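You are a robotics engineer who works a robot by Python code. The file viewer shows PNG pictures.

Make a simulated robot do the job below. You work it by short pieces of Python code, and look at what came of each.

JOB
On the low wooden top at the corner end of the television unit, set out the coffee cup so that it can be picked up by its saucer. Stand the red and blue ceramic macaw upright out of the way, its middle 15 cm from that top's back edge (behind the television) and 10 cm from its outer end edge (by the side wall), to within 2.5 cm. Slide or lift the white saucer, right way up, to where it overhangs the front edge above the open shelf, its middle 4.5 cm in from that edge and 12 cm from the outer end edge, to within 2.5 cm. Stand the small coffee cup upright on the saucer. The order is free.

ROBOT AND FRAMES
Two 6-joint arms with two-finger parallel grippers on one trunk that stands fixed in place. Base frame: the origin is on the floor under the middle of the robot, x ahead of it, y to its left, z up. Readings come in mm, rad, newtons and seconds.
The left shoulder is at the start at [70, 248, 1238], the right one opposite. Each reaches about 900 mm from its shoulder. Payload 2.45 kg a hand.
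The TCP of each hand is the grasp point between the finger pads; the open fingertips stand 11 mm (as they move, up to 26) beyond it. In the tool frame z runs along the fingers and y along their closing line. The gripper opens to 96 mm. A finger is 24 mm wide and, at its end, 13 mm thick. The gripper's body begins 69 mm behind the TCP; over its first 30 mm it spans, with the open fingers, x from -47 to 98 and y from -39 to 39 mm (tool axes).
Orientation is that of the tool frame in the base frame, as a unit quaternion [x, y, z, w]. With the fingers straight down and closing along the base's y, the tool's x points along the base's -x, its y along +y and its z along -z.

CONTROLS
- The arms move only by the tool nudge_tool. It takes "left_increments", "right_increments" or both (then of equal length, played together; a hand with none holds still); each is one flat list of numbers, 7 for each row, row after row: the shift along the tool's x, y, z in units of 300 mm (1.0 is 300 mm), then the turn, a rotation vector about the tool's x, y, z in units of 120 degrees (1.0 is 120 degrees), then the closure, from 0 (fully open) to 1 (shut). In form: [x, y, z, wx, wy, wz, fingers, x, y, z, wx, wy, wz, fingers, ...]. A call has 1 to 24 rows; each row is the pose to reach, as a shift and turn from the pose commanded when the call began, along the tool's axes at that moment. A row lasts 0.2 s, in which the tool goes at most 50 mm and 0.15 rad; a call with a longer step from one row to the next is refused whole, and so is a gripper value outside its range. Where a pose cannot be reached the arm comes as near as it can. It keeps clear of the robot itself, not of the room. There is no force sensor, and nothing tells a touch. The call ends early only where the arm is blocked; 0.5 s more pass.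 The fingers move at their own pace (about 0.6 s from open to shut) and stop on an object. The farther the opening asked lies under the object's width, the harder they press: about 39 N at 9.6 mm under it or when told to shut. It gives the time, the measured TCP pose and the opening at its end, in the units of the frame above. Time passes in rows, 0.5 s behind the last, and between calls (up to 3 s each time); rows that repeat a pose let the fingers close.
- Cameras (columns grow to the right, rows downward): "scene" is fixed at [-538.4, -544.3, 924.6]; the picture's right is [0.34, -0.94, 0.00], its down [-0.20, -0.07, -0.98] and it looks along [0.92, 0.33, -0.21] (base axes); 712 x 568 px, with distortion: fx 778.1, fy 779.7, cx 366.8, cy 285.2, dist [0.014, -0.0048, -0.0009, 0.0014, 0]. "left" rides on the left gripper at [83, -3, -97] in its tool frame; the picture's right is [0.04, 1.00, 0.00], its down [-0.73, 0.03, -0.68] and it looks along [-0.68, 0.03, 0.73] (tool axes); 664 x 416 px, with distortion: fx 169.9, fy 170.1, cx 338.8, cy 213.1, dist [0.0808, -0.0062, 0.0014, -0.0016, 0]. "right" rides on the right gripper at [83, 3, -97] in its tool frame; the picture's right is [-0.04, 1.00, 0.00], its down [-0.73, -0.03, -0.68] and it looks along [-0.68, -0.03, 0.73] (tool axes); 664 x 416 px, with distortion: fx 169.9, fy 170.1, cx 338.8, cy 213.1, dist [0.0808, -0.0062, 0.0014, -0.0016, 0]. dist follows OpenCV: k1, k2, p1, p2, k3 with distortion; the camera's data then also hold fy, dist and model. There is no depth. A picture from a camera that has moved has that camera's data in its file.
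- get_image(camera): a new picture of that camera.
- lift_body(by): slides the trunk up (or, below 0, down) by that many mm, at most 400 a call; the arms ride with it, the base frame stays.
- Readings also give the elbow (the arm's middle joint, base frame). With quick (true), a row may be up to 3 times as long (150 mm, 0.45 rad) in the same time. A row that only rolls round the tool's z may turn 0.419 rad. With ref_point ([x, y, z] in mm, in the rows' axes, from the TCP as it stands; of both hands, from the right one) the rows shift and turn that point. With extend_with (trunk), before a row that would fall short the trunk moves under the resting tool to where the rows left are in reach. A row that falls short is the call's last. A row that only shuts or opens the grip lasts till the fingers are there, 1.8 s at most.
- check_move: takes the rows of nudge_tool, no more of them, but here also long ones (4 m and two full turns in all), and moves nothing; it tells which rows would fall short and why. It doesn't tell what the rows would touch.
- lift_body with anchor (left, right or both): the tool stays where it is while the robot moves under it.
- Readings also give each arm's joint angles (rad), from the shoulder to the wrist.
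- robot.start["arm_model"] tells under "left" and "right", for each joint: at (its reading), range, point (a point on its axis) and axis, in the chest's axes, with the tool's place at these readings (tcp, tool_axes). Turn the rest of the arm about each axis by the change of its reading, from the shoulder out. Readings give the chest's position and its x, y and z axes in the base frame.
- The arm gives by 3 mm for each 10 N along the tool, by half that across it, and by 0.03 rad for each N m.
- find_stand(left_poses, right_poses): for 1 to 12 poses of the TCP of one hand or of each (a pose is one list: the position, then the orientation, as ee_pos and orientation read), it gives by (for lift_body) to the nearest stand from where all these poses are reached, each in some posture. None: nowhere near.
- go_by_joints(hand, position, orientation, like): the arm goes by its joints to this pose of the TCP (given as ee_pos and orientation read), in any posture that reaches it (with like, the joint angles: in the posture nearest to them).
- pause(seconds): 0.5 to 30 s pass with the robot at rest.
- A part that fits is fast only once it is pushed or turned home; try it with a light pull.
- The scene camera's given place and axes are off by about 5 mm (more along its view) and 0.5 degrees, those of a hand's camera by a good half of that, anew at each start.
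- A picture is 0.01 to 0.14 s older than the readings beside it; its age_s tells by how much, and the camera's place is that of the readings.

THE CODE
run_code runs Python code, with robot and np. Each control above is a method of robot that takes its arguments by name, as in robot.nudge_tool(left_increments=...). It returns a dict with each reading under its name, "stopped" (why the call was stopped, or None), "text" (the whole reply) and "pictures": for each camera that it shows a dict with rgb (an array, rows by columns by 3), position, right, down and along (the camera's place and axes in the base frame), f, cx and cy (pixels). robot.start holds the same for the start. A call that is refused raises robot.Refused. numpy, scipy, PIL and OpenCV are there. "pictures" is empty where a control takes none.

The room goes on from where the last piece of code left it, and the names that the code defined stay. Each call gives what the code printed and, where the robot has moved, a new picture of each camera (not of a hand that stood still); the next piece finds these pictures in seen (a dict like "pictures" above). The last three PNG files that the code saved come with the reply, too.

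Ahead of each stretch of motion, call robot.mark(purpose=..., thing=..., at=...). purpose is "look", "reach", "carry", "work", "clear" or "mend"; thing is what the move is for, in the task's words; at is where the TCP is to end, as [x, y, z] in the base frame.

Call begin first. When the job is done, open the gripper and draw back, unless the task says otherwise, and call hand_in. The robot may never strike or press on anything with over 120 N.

Request:
begin()

```text
The code runs in /workdir/runs/start0.
t: 0.0
left_ee_pos: [563.2, 247.1, 774.5]
left_orientation: [0.001, 1.0, 0.001, 0.0]
left_opening: 96.0
left_joint angles: [1.751, 0.0, 0.0, 1.475, 0.0, -0.271, 0.0]
left_elbow: [444.0, 245.9, 1275.1]
right_ee_pos: [267.9, -381.6, 814.8]
right_orientation: [0.0, 1.0, 0.001, -0.001]
right_opening: 96.1
right_joint angles: [1.923, 0.887, 0.0, 2.382, 0.463, 0.637, -1.236]
right_elbow: [302.6, -541.8, 1289.9]
trunk travel left (down, up): [-722.0, 118.0]
chest position: [4.0, -0.9, 1236.7]
chest axes: [[1.0, -0.0004, -0.0037], [0.0004, 1.0, 0.0011], [0.0037, -0.0011, 1.0]]
at 0 s; pictures: scene, right, left
```

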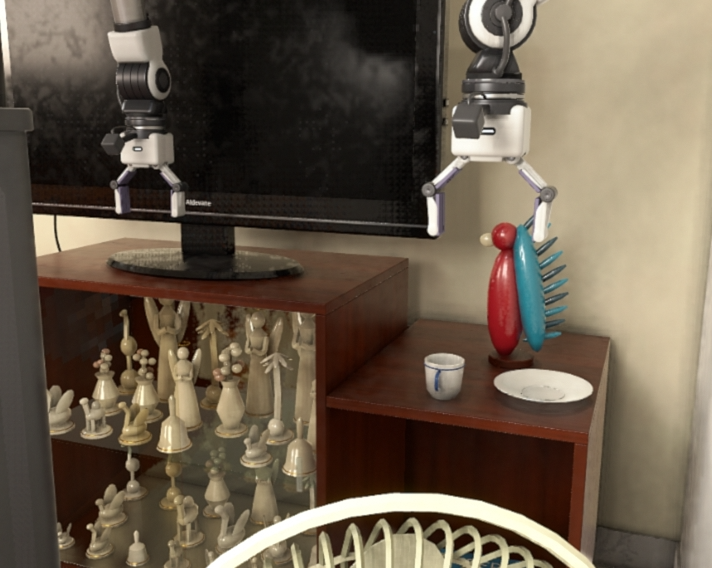

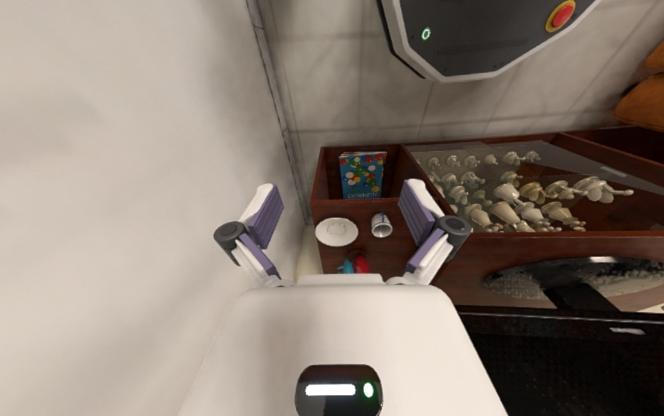

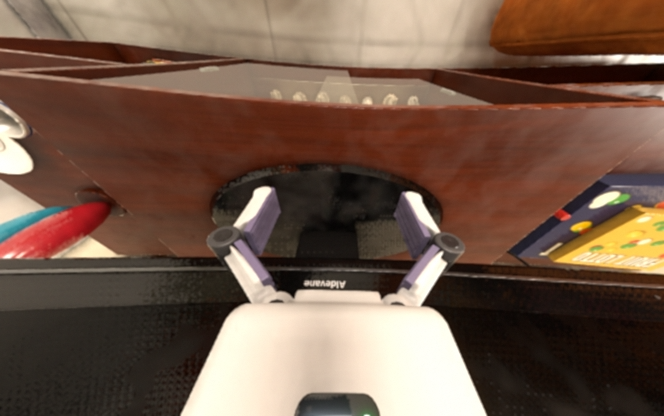

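```python
import numpy as np, cv2, json
from PIL import Image
S=robot.start
for k,v in S.items():
    if k not in('pictures','text'): print(k, v)
for c,p in S['pictures'].items():
    print(c,{k:(v if k!='rgb' else v.shape) for k,v in p.items()})
P0=S['pictures']
def crop(p,box,s,name):
    im=Image.fromarray(p['rgb'] if isinstance(p,dict) else p).crop(box); im=im.resize((int(im.width*s),int(im.height*s)),Image.LANCZOS); im.save(name)
crop(P0['scene'],(300,180,660,480),3.5,'a.png')
crop(P0['right'],(270,120,470,300),6,'b.png')
crop(P0['left'],(0,80,200,300),5,'c.png')
```

```text
stopped None
t 0.0
left_ee_pos [563.2, 247.1, 774.5]
left_orientation [0.001, 1.0, 0.001, 0.0]
left_opening 96.0
left_joint angles [1.751, 0.0, 0.0, 1.475, 0.0, -0.271, 0.0]
left_elbow [444.0, 245.9, 1275.1]
right_ee_pos [267.9, -381.6, 814.8]
right_orientation [0.0, 1.0, 0.001, -0.001]
right_opening 96.1
right_joint angles [1.923, 0.887, 0.0, 2.382, 0.463, 0.637, -1.236]
right_elbow [302.6, -541.8, 1289.9]
trunk travel left (down, up) [-722.0, 118.0]
chest position [4.0, -0.9, 1236.7]
chest axes [[1.0, -0.0004, -0.0037], [0.0004, 1.0, 0.0011], [0.0037, -0.0011, 1.0]]
arm_model {'left': {'at': [1.75057, 0.00035, 0.0, 1.47533, -0.00052, -0.27088, 0.00017], 'range': [[-1.15192, 2.96706], [-0.40143, 2.56563], [0.0, 0.0], [0.03491, 2.51327], [-2.86234, 2.86234], [-2.00713, 2.00713], [-3.00197, 3.00197]], 'point': [[65.4, 177.3, 0.3], [65.4, 249.6, 0.2], [176.2, 249.7, 20.8], [440.5, 249.8, 38.3], [497.7, 249.7, -48.9], [556.0, 249.5, -252.3], [556.5, 249.5, -307.3]], 'axis': [[0.0, -1.0, 0.0011], [-0.1825, 0.0011, 0.9832], [0.0, 0.0, 0.0], [-0.0004, 1.0, -0.0012], [-0.2754, 0.001, 0.9613], [-0.0001, -1.0, 0.0011], [-0.0082, 0.0011, 1.0]], 'slides': [False, False, False, False, False, False, False],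 'tcp': [557.7, 249.3, -458.9], 'tool_axes': [[-1.0, -0.0001, -0.0082], [-0.0001, 1.0, -0.0011], [0.0082, -0.0011, -1.0]]}, 'right': {'at': [1.92265, 0.88628, 0.0, 2.38185, 0.46181, 0.63652, -1.23622], 'range': [[-1.15192, 2.96706], [-0.40143, 2.56563], [0.0, 0.0], [0.03491, 2.51327], [-2.86234, 2.86234], [-2.00713, 2.00713], [-3.00197, 3.00197]], 'point': [[65.4, -174.5, 0.7], [65.4, -246.8, 0.8], [132.2, -334.2, 25.7], [298.9, -537.9, 54.8], [300.4, -498.6, -41.8], [260.2, -380.0, -212.4], [260.6, -380.0, -267.4]], 'axis': [[0.0, -1.0, 0.0011], [0.3481, -0.001, -0.9375], [0.0, 0.0, 0.0], [0.7263, 0.6326, 0.269], [-0.19, 0.5608, -0.8058], [-0.9446, -0.3282, -0.0057], [0.0064, -0.0009, -1.0]], 'slides': [False, False, False, False, False, False, False], 'tcp': [261.5, -380.1, -419.0], 'tool_axes': [[-1.0, 0.0002, -0.0064], [0.0002, 1.0, -0.0009], [0.0064, -0.0009, -1.0]]}}
scene {'position': array([-538.4, -544.3,  924.6]), 'right': array([ 0.3411, -0.94  ,  0.    ]), 'down': array([-0.1951, -0.0708, -0.9782]), 'along': array([ 0.9196,  0.3337, -0.2076]), 'f': 778.1, 'cx': 366.8, 'cy': 285.2, 'fy': 779.7, 'dist': array([ 0.014 , -0.0048, -0.0009,  0.0014,  0.    ]), 'model': 'radial', 'age_s': 0.039, 'rgb': (568, 712, 3)}
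right {'position': array([ 184.7, -378.8,  911.4]), 'right': array([4.010e-02, 9.992e-01, 9.000e-04]), 'down': array([ 0.7351, -0.0301,  0.6773]), 'along': array([ 0.6768, -0.0265, -0.7357]), 'f': 169.9, 'cx': 338.8, 'cy': 213.1, 'fy': 170.1, 'dist': array([ 0.0808, -0.0062,  0.0014, -0.0016,  0.    ]), 'model': 'radial', 'age_s': 0.038, 'rgb': (416, 664, 3)}
left {'position': array([480.9, 243.6, 873.1]), 'right': array([-0.0395,  0.9992,  0.0016]), 'down': array([0.7329, 0.0279, 0.6798]), 'along': array([ 0.6793,  0.0281, -0.7333]), 'f': 169.9, 'cx': 338.8, 'cy': 213.1, 'fy': 170.1, 'dist': array([ 0.0808, -0.0062,  0.0014, -0.0016,  0.    ]), 'model': 'radial', 'age_s': 0.021, 'rgb': (416, 664, 3)}
at 0 s; pictures: a.png, b.png, c.png
```

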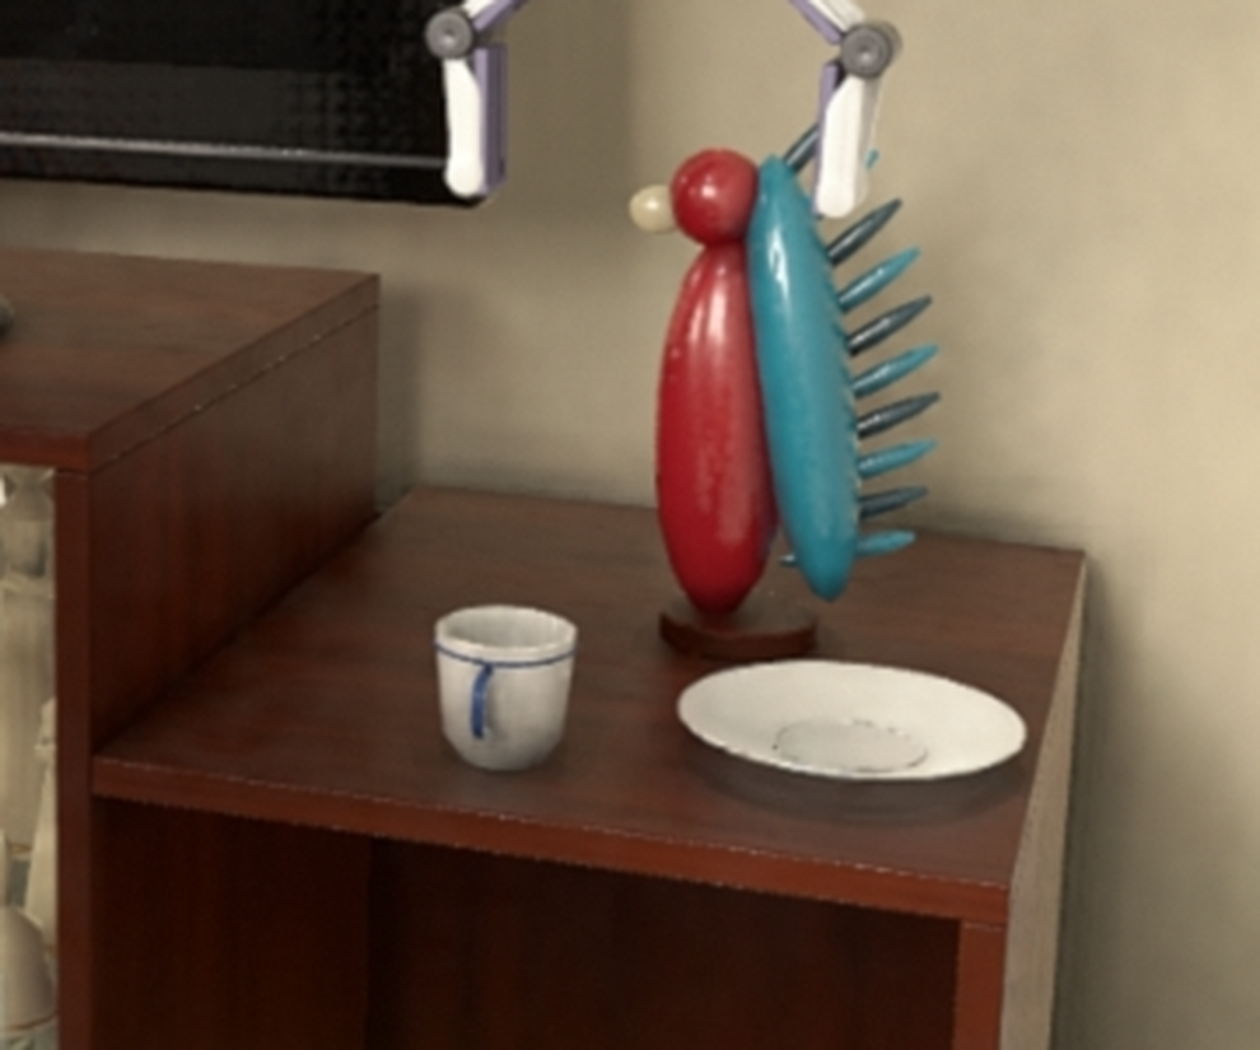

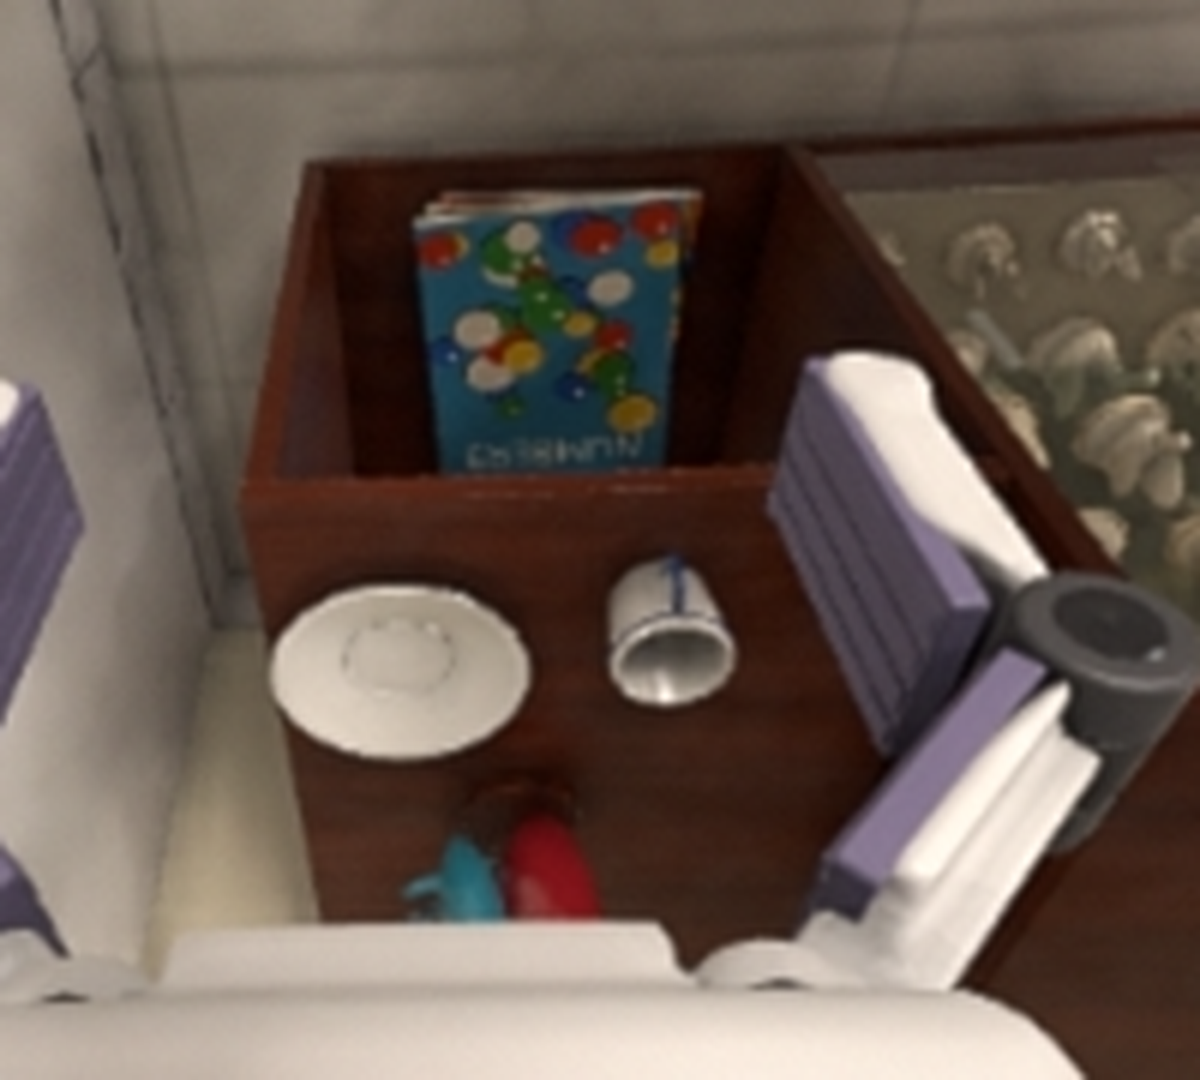

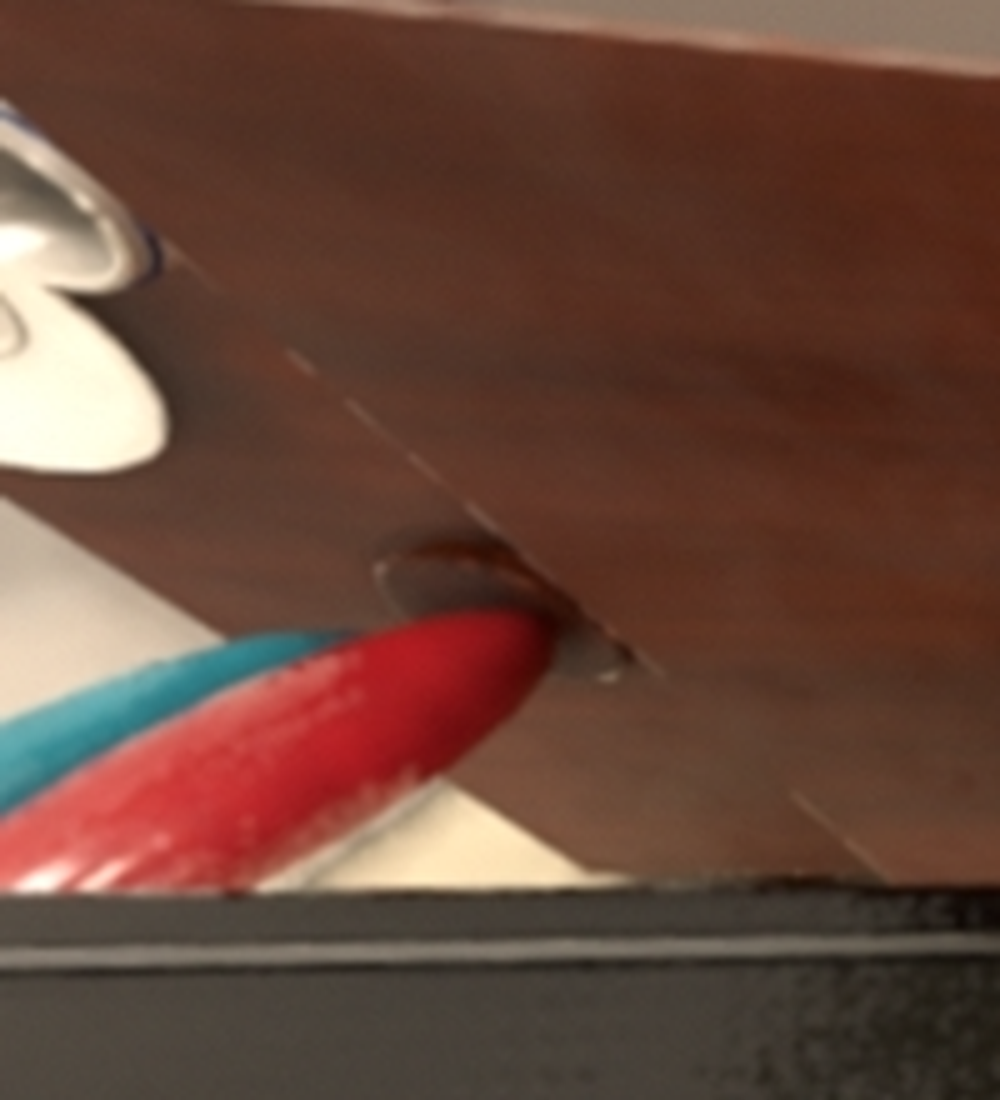

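```python
from scipy.spatial.transform import Rotation as Rot
from scipy.optimize import least_squares
def Kd(p): return np.array([[p['f'],0,p['cx']],[0,p.get('fy',p['f']),p['cy']],[0,0,1.]]), np.array(p['dist'],float)
def Rm(p):
    M=np.array([p['right'],p['down'],p['along']],float); U,_,V=np.linalg.svd(M); return U@V
def ray(p,uv):
    K,d=Kd(p); n=cv2.undistortPointsIter(np.array(uv,float).reshape(-1,1,2),K,d,None,None,(cv2.TERM_CRITERIA_COUNT|cv2.TERM_CRITERIA_EPS,100,1e-10)).reshape(-1,2)
    r=np.c_[n,np.ones(len(n))]@Rm(p); r/=np.linalg.norm(r,axis=1)[:,None]
    return r[0] if np.ndim(uv)==1 else r
def proj(p,X):
    X=np.array(X,float); K,d=Kd(p); Xc=(X.reshape(-1,3)-p['position'])@Rm(p).T
    uv,_=cv2.projectPoints(Xc,np.zeros(3),np.zeros(3),K,d); uv=uv.reshape(-1,2)
    return uv[0] if X.ndim==1 else uv
def onz(p,uv,z):
    r=ray(p,uv); o=np.array(p['position']); 
    return o+r*((z-o[2])/r[...,2])[...,None] if r.ndim>1 else o+r*(z-o[2])/r[2]
def onax(p,uv,ax,val):
    r=ray(p,uv); o=np.array(p['position']); return o+r*(val-o[ax])/r[ax]
def tri(*obs):
    A=np.zeros((3,3));b=np.zeros(3)
    for p,uv in obs:
        r=ray(p,uv);M=np.eye(3)-np.outer(r,r);A+=M;b+=M@p['position']
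    X=np.linalg.solve(A,b)
    return X.round(1),[np.round(proj(p,X)-uv,1) for p,uv in obs]
def cp(x0,y0,s): return lambda u,v: np.array([x0+u/s-0.5,y0+v/s-0.5])
a=cp(300,180,3.5);b=cp(270,120,6);c=cp(0,80,5)
sc,rc,lc=P0['scene'],P0['right'],P0['left']
print('corner',tri((sc,a(1007,886)),(rc,b(245,490))))
print('saucer',tri((sc,a(852,720)),(rc,b(401,671))))
print('saucer well',tri((sc,a(850,745)),(rc,b(399,657))))
print('cup',tri((sc,a(506,627)),(rc,b(672,660))))
print('macaw base top',tri((sc,a(738,620)),(lc,c(505,615))))
print('wing tip',tri((sc,a(830,600)),(rc,b(460,838))))
```

```text
corner (array([ 509.1, -482.3,  503.2]), [array([-2.7,  0.9]), array([-1.1,  0.5])])
saucer (array([ 626.8, -407.2,  524.3]), [array([-1.7,  0.4]), array([-0.7,  0.3])])
saucer well (array([ 626.9, -407.6,  513. ]), [array([-1.2,  0.3]), array([-0.5,  0.2])])
cup (array([ 571.6, -266.5,  568.8]), [array([-0.2, -0. ]), array([-0.1,  0. ])])
macaw base top (array([ 801.9, -330.2,  511.3]), [array([-0.1,  0.2]), array([-0.2,  0.1])])
wing tip (array([ 791.3, -375. ,  529.2]), [array([-1.3,  0.4]), array([-0.5,  0.2])])
at 0 s; pictures: none, as the robot has not moved
```

```python
for z in (498,503):
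  print('z',z)
  for n,uv in dict(fo=a(1007,886),fi=a(93,757),bo=a(1086,551),bi=a(412,489),mb_front=a(738,660)).items(): print(n,onz(sc,uv,z).round(0))
  for n,uv in dict(fo=b(245,490),f2=b(765,483),side=b(320,920),side2=b(262,620)).items(): print(' r',n,onz(rc,uv,z).round(0))
  for n,uv in dict(side=c(0,497),side2=c(220,638),back=c(440,778),back2=c(590,875)).items(): print(' l',n,onz(lc,uv,z).round(0))
print('saucer',[onz(sc,a(*q),524).round(0) for q in [(678,708),(1026,733),(850,661),(860,780)]])
print('saucer',[onz(rc,b(*q),524).round(0) for q in [(271,675),(531,668),(400,585),(400,758)]])
print('cup',[onz(sc,a(*q),568).round(0) for q in [(434,628),(578,630),(506,605),(506,650)]])
print('cup',[onz(rc,b(*q),568).round(0) for q in [(610,660),(735,658),(672,617),(672,705)]])
# fingers in scene
for n,T in (('L',np.array(S['left_ee_pos'])),('R',np.array(S['right_ee_pos']))):
    print(n,proj(sc,[T+[0,54.5,-11],T+[0,-54.5,-11]]).round(1))
crop(sc,(400,90,600,260),6,'a.png'); crop(sc,(90,120,210,230),8,'b.png'); crop(sc,(460,200,600,400),6,'c.png')
```

```text
z 498
fo [ 526. -485.  498.]
fi [538. -85. 498.]
bo [1048. -488.  498.]
bi [1052.  -85.  498.]
mb_front [ 779. -335.  498.]
 r fo [ 511. -480.  498.]
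 r f2 [ 518. -213.  498.]
 r side [ 951. -486.  498.]
 r side2 [ 607. -485.  498.]
 l side [ 753. -484.  498.]
 l side2 [ 834. -485.  498.]
 l back [ 944. -485.  498.]
 l back2 [1047. -484.  498.]
z 503
fo [ 514. -485.  503.]
fi [526. -90. 503.]
bo [1029. -488.  503.]
bi [1034.  -90.  503.]
mb_front [ 763. -337.  503.]
 r fo [ 507. -479.  503.]
 r f2 [ 514. -215.  503.]
 r side [ 942. -484.  503.]
 r side2 [ 602. -483.  503.]
 l side [ 749. -475.  503.]
 l side2 [ 829. -475.  503.]
 l back [ 938. -475.  503.]
 l back2 [1039. -475.  503.]
saucer [array([ 620., -334.,  524.]), array([ 639., -482.,  524.]), array([ 715., -397.,  524.]), array([ 556., -422.,  524.])]
saucer [array([ 626., -479.,  524.]), array([ 626., -330.,  524.]), array([ 557., -402.,  524.]), array([ 707., -409.,  524.])]
cup [array([ 562., -237.,  568.]), array([ 581., -297.,  568.]), array([ 606., -258.,  568.]), array([ 542., -274.,  568.])]
cup [array([ 571., -297.,  568.]), array([ 572., -235.,  568.]), array([ 542., -270.,  568.]), array([ 608., -261.,  568.])]
L [[121.1 216.3]
 [176.  219. ]]
R [[432.6 234.5]
 [535.1 239.6]]
at 0 s; pictures: a.png, b.png, c.png
```

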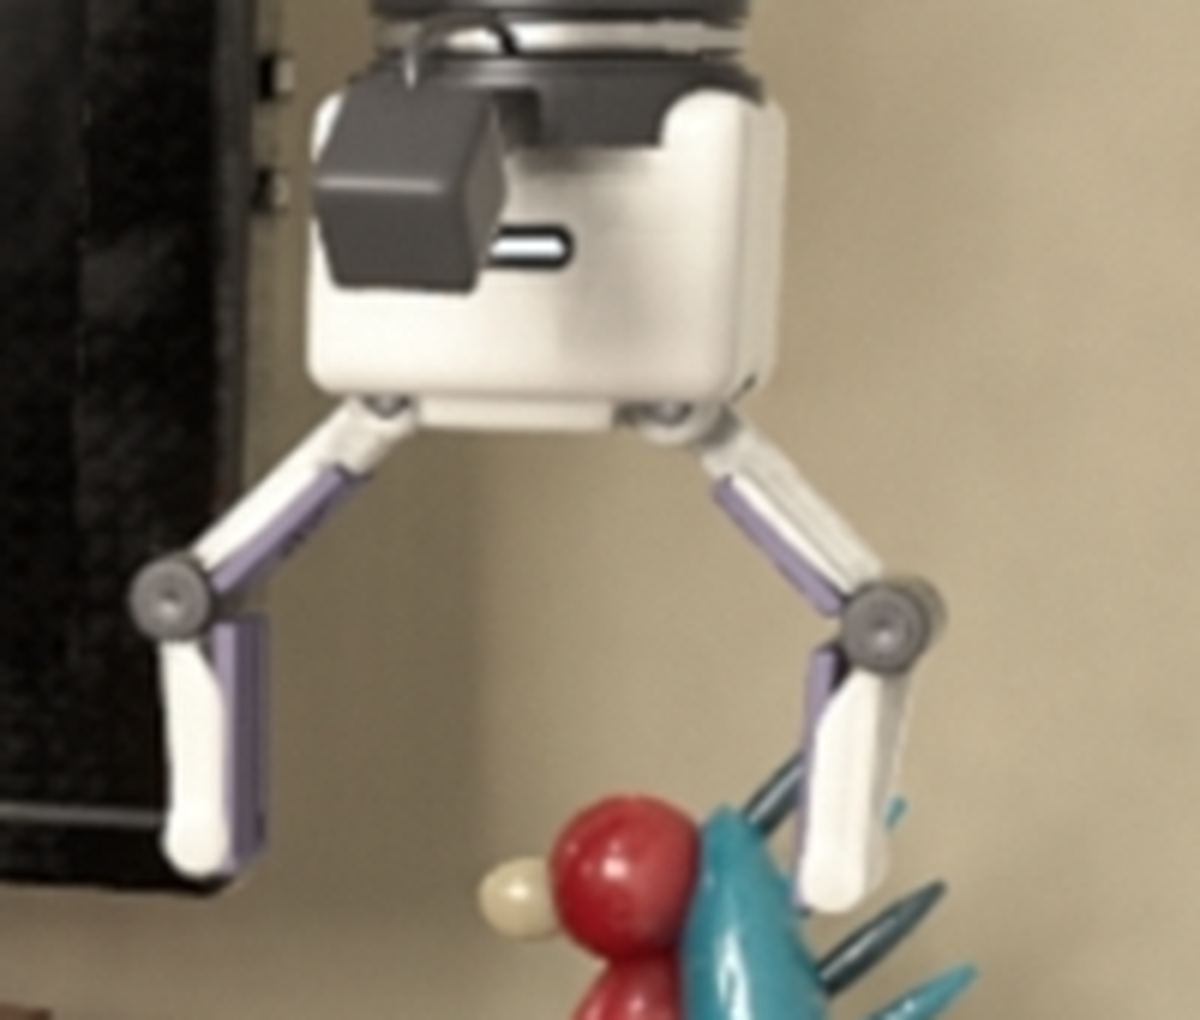

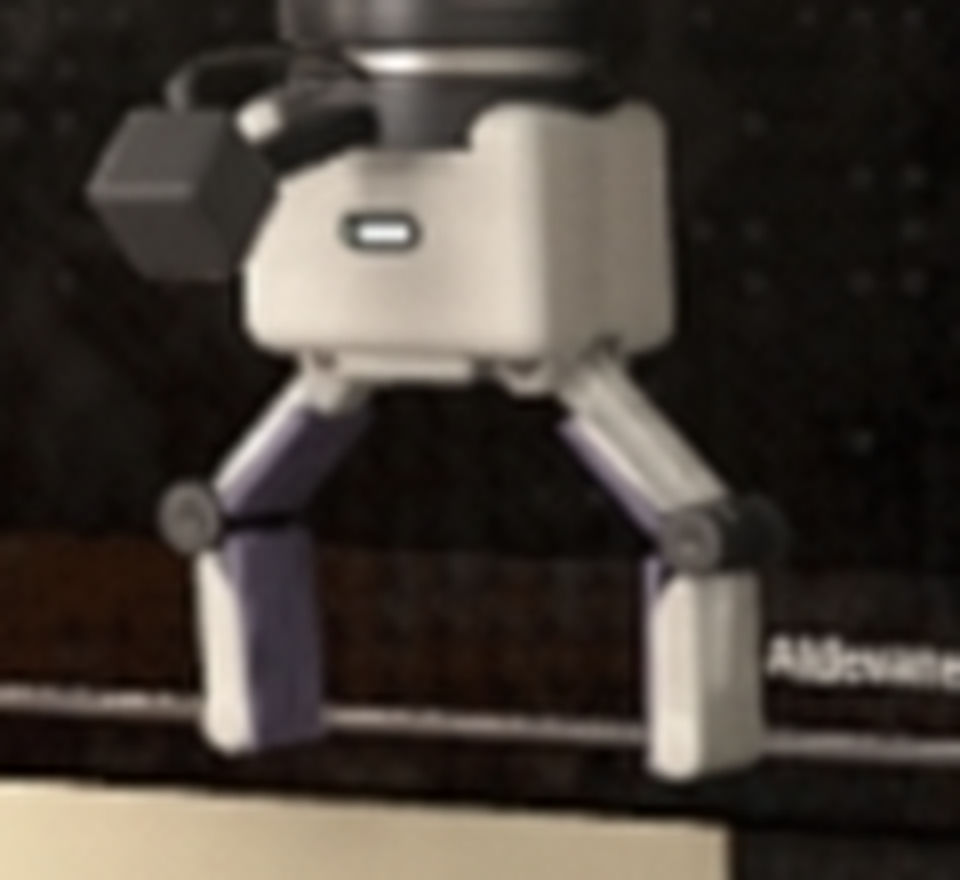

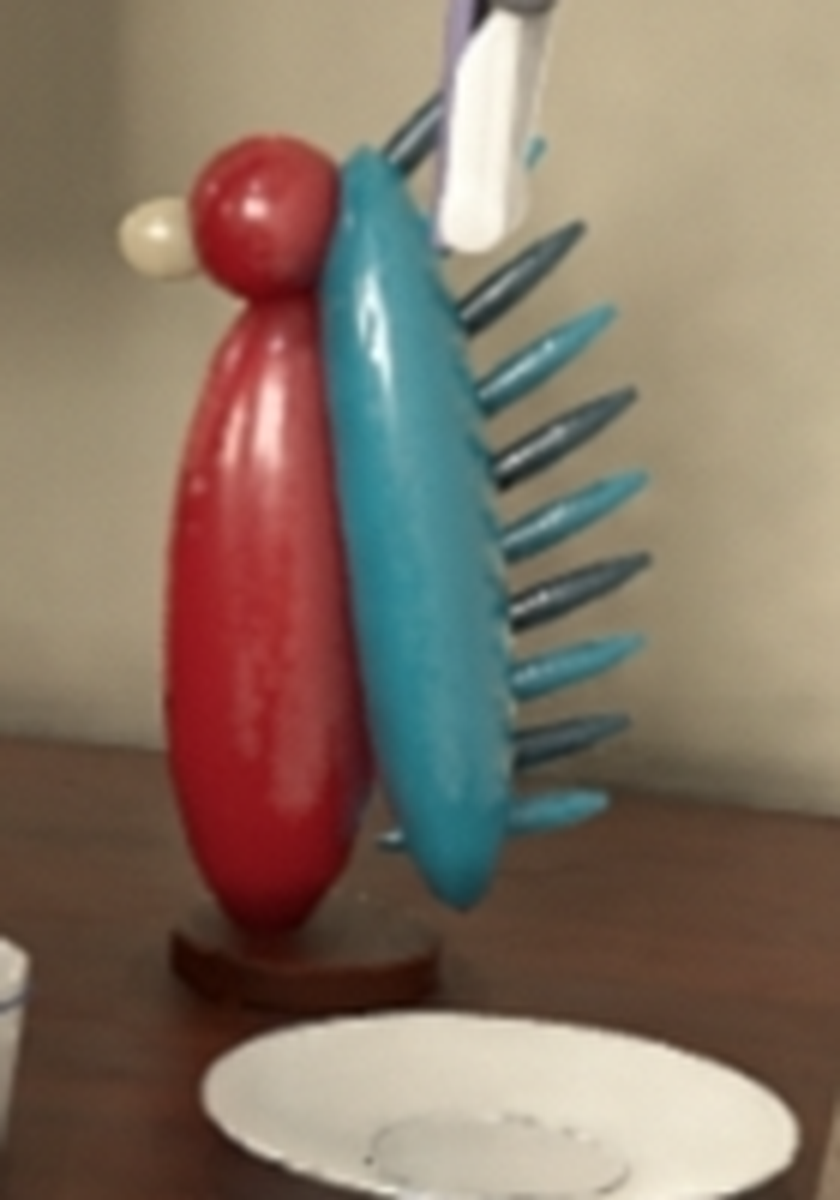

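```python
print('logo',tri((sc,(198,203)),(lc,(324.5,283.5))))
X,_=tri((sc,(198,203)),(lc,(324.5,283.5)))
print('tv corner',onax(sc,(438,238),0,X[0]).round(), 'tv edge up',onax(sc,(443,20),0,X[0]).round())
print('high top corner',onax(sc,a(90,440),1,-88).round(),onax(sc,a(378,275),1,-88).round())
print('wall',[onz(rc,q,0).round() for q in [(262,40),(287,140),(305,215)]],[onz(rc,q,80).round() for q in [(252,30),(280,130),(303,222)]])
m=cp(460,200,6)
for n,q in dict(headL=(190,215),headR=(345,215),headT=(270,135),headC=(268,215),beak=(120,238),bodyL=(166,650),bodyR=(378,740),bodyB=(268,940),baseL=(170,945),baseR=(440,960),wingT=(368,148),wingB=(463,910),wingL=(345,530),wingR=(503,530),feath=(650,560),ftop=(545,140)).items():
    print(n,onax(sc,m(*q),0,800).round())
crop(sc,(0,0,712,568),1.8,'a.png'); crop(rc,(0,0,664,416),2,'b.png'); crop(lc,(0,0,664,416),2,'c.png')
```

```text
logo (array([696.1, 233.6, 774.4]), [array([-0.4,  0.7]), array([-0.5,  1.1])])
tv corner [ 696. -221.  734.] tv edge up [ 696. -222. 1075.]
high top corner [532. -88. 647.] [963. -88. 649.]
wall [array([ 162., -654.,    0.]), array([ 502., -657.,    0.]), array([1032., -660.,    0.])] [array([ 143., -653.,   80.]), array([ 431., -652.,   80.]), array([1023., -661.,   80.])]
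headL [ 800. -289.  728.]
headR [ 800. -334.  730.]
headT [ 800. -311.  752.]
headC [ 800. -312.  729.]
beak [ 800. -269.  720.]
bodyL [ 800. -286.  598.]
bodyR [ 800. -349.  576.]
bodyB [ 800. -320.  512.]
baseL [ 800. -290.  507.]
baseR [ 800. -370.  511.]
wingT [ 800. -339.  749.]
wingB [ 800. -376.  527.]
wingL [ 800. -337.  638.]
wingR [ 800. -382.  641.]
feath [ 800. -424.  636.]
ftop [ 800. -389.  754.]
at 0 s; pictures: a.png, b.png, c.png
```

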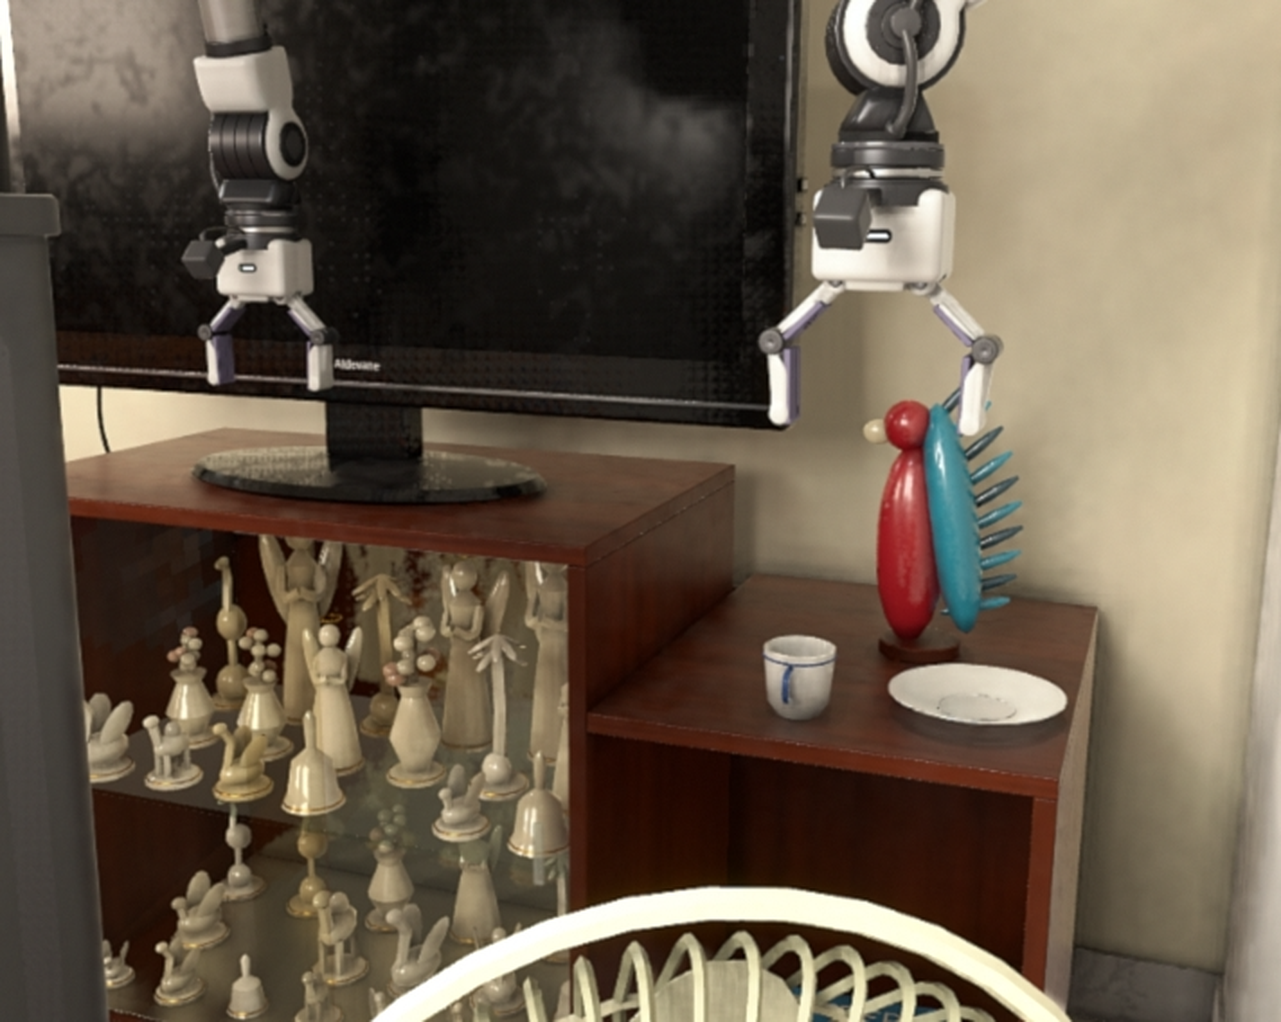

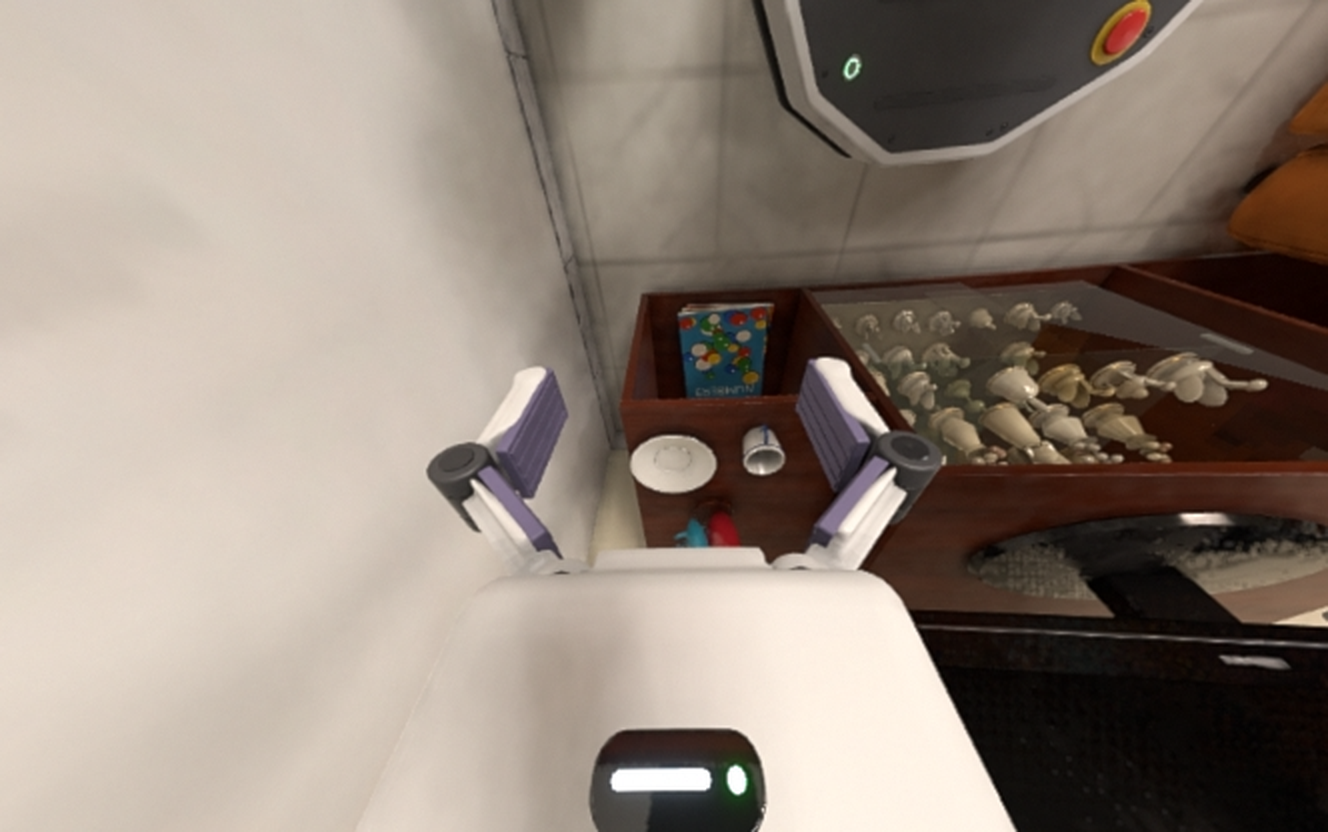

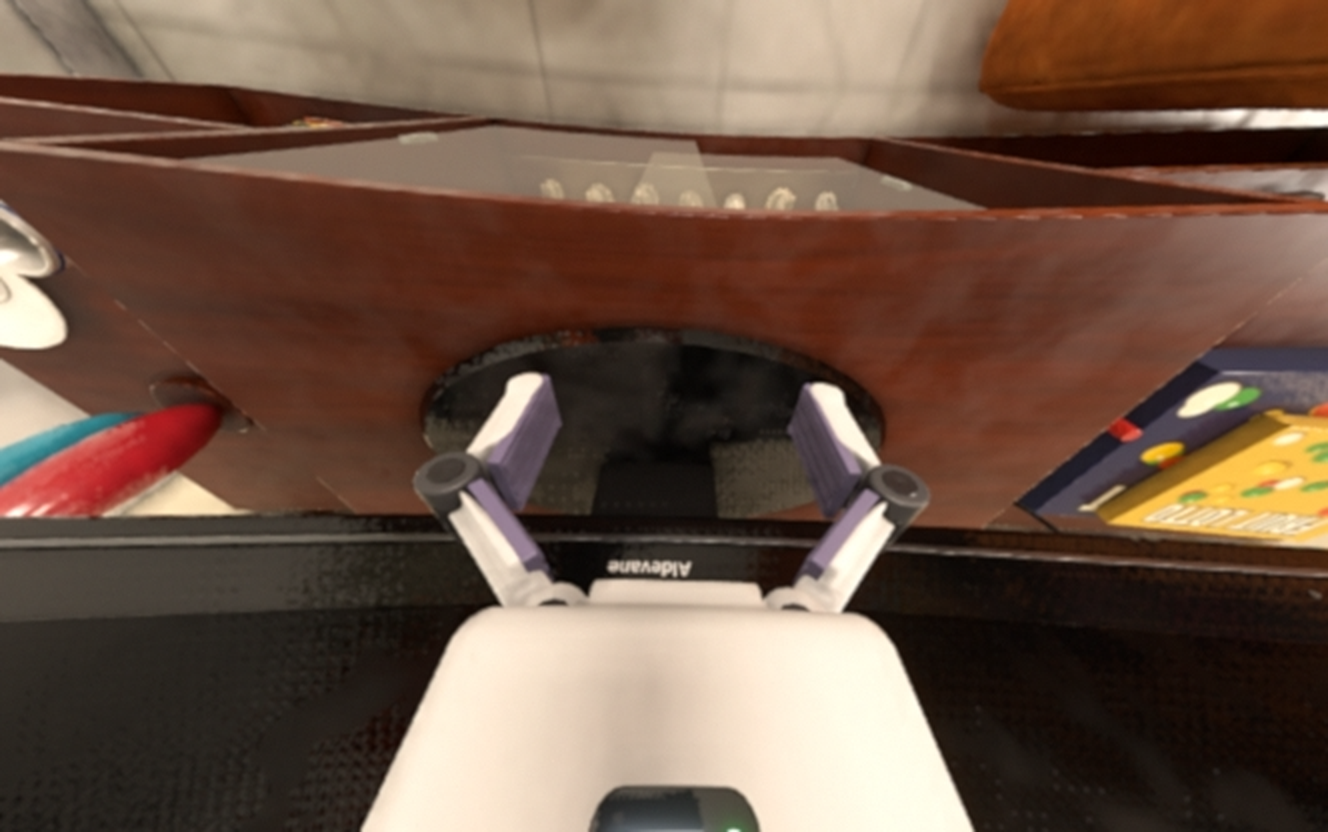

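```python
AM=S['arm_model']
CH0=np.array(S['chest position']); CA=np.array(S['chest axes']).T
def fk(q,hand='right',dz=0):
    m_=AM[hand]; R=np.eye(3); t=np.zeros(3); pts=[]
    for i in range(7):
        p=np.array(m_['point'][i]); ax=np.array(m_['axis'][i]); pts.append(R@p+t)
        if np.linalg.norm(ax)<.5: continue
        Ri=Rot.from_rotvec(ax/np.linalg.norm(ax)*(q[i]-m_['at'][i])).as_matrix()
        t=R@(p-Ri@p)+t; R=R@Ri
    T=R@np.array(m_['tcp'])+t; Rt=R@np.array(m_['tool_axes']).T
    ch=CH0+[0,0,dz]
    return CA@T+ch, CA@Rt, [CA@p+ch for p in pts]
print(fk(S['right_joint angles'])[0], fk(S['left_joint angles'],'left')[0])
IDX=[0,1,3,4,5,6]
def ik(pos,R,q0,dz=0,hand='right'):
    rg=np.array(AM[hand]['range'])[IDX]
    def f(x):
        q=np.zeros(7);q[IDX]=x;T,Rt,_=fk(q,hand,dz)
        return np.r_[T-pos,200*Rot.from_matrix(Rt@R.T).as_rotvec()]
    s=least_squares(f,np.clip(np.array(q0)[IDX],rg[:,0]+1e-3,rg[:,1]-1e-3),bounds=(rg[:,0],rg[:,1]))
    q=np.zeros(7);q[IDX]=s.x;return q,np.linalg.norm(s.fun)
def ori(lean,az,top=True):
    l,z_=np.radians([lean,az]); h=np.array([np.cos(z_),np.sin(z_),0])
    z=h*np.sin(l)+np.array([0,0,-np.cos(l)]); x=h*np.cos(l)+np.array([0,0,np.sin(l)])
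    if not top: x=-x
    return np.c_[x,np.cross(z,x),z]
np.set_printoptions(precision=2,suppress=True,linewidth=160)
def allik(pos,R,dz):
    out=[]
    for q5 in(-2,-.7,.7,2):
      for q6 in(-.6,.6):
        for q7 in(-2,0,2):
            q,e=ik(np.array(pos,float),R,[1.5,.2,0,1,q5,q6,q7],dz)
            if e<1 and not any(np.abs(q-o).max()<.05 for o in out): out.append(q)
    return out
for name,pos,R in [('pre',(640,-290,640),ori(55,-20)),('push0',(752,-308,527),ori(55,-20)),('push1',(838,-358,527),ori(55,-20)),
   ('saucer0',(700,-445,535),ori(0,-28)),('saucer1',(625,-405,535),ori(0,-28)),('cup',(572,-266,560),ori(0,-28))]:
  for dz in(-340,-420):
    for q in allik(pos,R,dz):
        pts=fk(q,dz=dz)[2]; print(name,dz,q,'elbow',pts[3].round(),'wrist',pts[5].round())
```

```text
[ 263.69806302 -380.76217234  816.37009161] [560.43931464 248.51278209 776.25978467]
pre -340 [ 2.11 -0.06  0.    1.97 -2.72 -0.82 -0.04] elbow [ 408. -227. 1062.] wrist [ 481. -232.  758.]
pre -420 [ 2.32 -0.06  0.    2.04 -2.67 -0.69 -0.11] elbow [ 366. -225. 1049.] wrist [ 481. -232.  758.]
push0 -340 [ 1.72  0.    0.    1.33 -2.63 -0.6  -0.23] elbow [ 446. -250.  921.] wrist [ 593. -250.  645.]
push0 -340 [1.72 0.   0.   1.33 0.51 0.6  2.91] elbow [ 446. -250.  921.] wrist [ 593. -250.  645.]
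push0 -420 [ 1.91  0.    0.    1.48 -2.6  -0.56 -0.27] elbow [ 434. -250.  915.] wrist [ 593. -250.  645.]
push0 -420 [1.91 0.   0.   1.48 0.55 0.56 2.87] elbow [ 434. -250.  915.] wrist [ 593. -250.  645.]
push1 -340 [ 1.52  0.08  0.    0.76 -2.25 -0.28 -0.71] elbow [ 442. -279.  848.] wrist [ 679. -300.  645.]
push1 -340 [1.52 0.08 0.   0.76 0.89 0.28 2.43] elbow [ 442. -279.  848.] wrist [ 679. -300.  645.]
push1 -420 [ 1.74  0.09  0.    0.98 -2.27 -0.29 -0.71] elbow [ 443. -282.  850.] wrist [ 679. -300.  645.]
push1 -420 [1.74 0.09 0.   0.98 0.87 0.29 2.43] elbow [ 443. -282.  850.] wrist [ 679. -300.  645.]
saucer0 -340 [ 1.59  0.3   0.    0.54 -0.01 -1.04 -2.95] elbow [ 428. -360.  871.] wrist [ 700. -445.  742.]
saucer0 -420 [ 1.79  0.32  0.    0.72 -0.08 -1.06 -2.93] elbow [ 424. -365.  866.] wrist [ 700. -445.  742.]
saucer1 -340 [ 1.87  0.31  0.    1.23 -0.16 -0.64 -2.83] elbow [ 420. -364.  974.] wrist [ 625. -405.  742.]
saucer1 -420 [ 2.05  0.33  0.    1.32 -0.23 -0.73 -2.78] elbow [ 398. -370.  954.] wrist [ 625. -405.  742.]
cup -340 [ 2.04  0.05  0.    1.62 -0.05 -0.41 -2.65] elbow [ 418. -265. 1039.] wrist [ 572. -266.  767.]
cup -420 [ 2.22  0.05  0.    1.69 -0.06 -0.53 -2.64] elbow [ 387. -266. 1019.] wrist [ 572. -266.  767.]
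at 0 s; pictures: none, as the robot has not moved
```

```python
from scipy.interpolate import CubicSpline, PchipInterpolator
from scipy.spatial.transform import Slerp
def O(lean,az): return ori(lean,az,top=False)
def Q(R): return Rot.from_matrix(R).as_quat().tolist()
last=S
def cur(): return np.array(last['right_ee_pos'],float), Rot.from_quat(last['right_orientation']).as_matrix()
def path(wps,n,c0,ease=True):
    # wps: list of (pos,R,closure); smooth path from the present pose
    p0,R0=cur(); P=np.array([p0]+[w[0] for w in wps],float)
    RV=np.array([np.zeros(3)]+[Rot.from_matrix(R0.T@w[1]).as_rotvec() for w in wps]); C=np.array([c0]+[w[2] for w in wps])
    d=np.maximum(np.linalg.norm(np.diff(P,axis=0),axis=1),200*np.linalg.norm(np.diff(RV,axis=0),axis=1))+1e-3
    s=np.r_[0,np.cumsum(d)]/d.sum(); f=PchipInterpolator(s,np.c_[P,RV,C])
    u=np.arange(1,n+1)/n
    if ease: u=0.7*(u*u*(3-2*u))+0.3*u
    Y=f(u); return [(y[:3],R0@Rot.from_rotvec(y[3:6]).as_matrix(),float(np.clip(y[6],0,1))) for y in Y]
def rows(poses):
    p0,R0=cur(); out=[]
    for p,R,cl in poses: out+=list(R0.T@(np.array(p)-p0)/300)+list(Rot.from_matrix(R0.T@R).as_rotvec()/np.radians(120))+[cl]
    return [float(v) for v in out]
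def show(r):
    print('stopped',r['stopped'],'t',r['t']); 
    for k in('right_ee_pos','right_orientation','right_opening','right_joint angles','right_elbow','left_ee_pos','chest position'): print(' ',k,r.get(k))
def go(poses):
    global last
    r=robot.nudge_tool(right_increments=rows(poses)); last=r; show(r); return r
keys=[((540,-410,720),O(8,-20)),((700,-445,525),O(12,-28)),((620,-403,525),O(12,-28)),((572,-266,556),O(0,10)),((555,-370,566),O(0,10)),((750,-308,528),O(40,-20)),((840,-358,528),O(40,-20))]
print(robot.find_stand(right_poses=[list(map(float,p))+Q(R) for p,R in keys]))
q=S['right_joint angles']
for p,R in keys:
    q,e=ik(np.array(p,float),R,q,-400); pts=fk(q,dz=-400)[2]; print(p,q,round(e,1),pts[3].round(),pts[5].round())
ps=path([((540,-410,720),O(8,-20),0)],10,0)
print(robot.check_move(right_increments=rows(ps))['text'])
```

```text
{'stopped': None, 'text': 'by: -500.0', 'by': -500.0, 'pictures': {}}
(540, -410, 720) [ 2.62  0.47  0.    1.8   2.49  0.72 -2.58] 0.0 [ 263. -419. 1111.] [ 513. -400.  925.]
(700, -445, 525) [ 1.89  0.31  0.    1.07  2.86  0.6  -2.75] 5.8 [ 418. -364.  919.] [ 659. -419.  727.]
(620, -403, 525) [ 2.07  0.33  0.    1.52  2.58  0.36 -2.45] 0.0 [ 397. -368.  979.] [ 582. -383.  727.]
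(572, -266, 556) [ 2.18 -0.01  0.    1.74  2.86  0.4  -3.  ] 27.7 [ 395. -246. 1027.] [ 556. -246.  758.]
(555, -370, 566) [ 2.24  0.32  0.    1.77  2.54  0.45 -3.  ] 18.9 [ 369. -366. 1033.] [ 538. -356.  771.]
(750, -308, 528) [ 1.91  0.03  0.    1.35  1.08  0.24 -0.83] 0.0 [ 434. -259.  934.] [ 625. -263.  686.]
(840, -358, 528) [ 1.66  0.1   0.    0.71  2.59  0.32 -2.43] 0.0 [ 444. -286.  840.] [ 715. -313.  686.]
right hand would fall short: row 9, 10 (row 9: the arm can't take that pose from this posture; short by 8.0 mm and 0.017 rad; another posture of the arm reaches the last pose; with extend_with the robot looks for a place from which the rows are in reach)
at 0 s; pictures: scene
```

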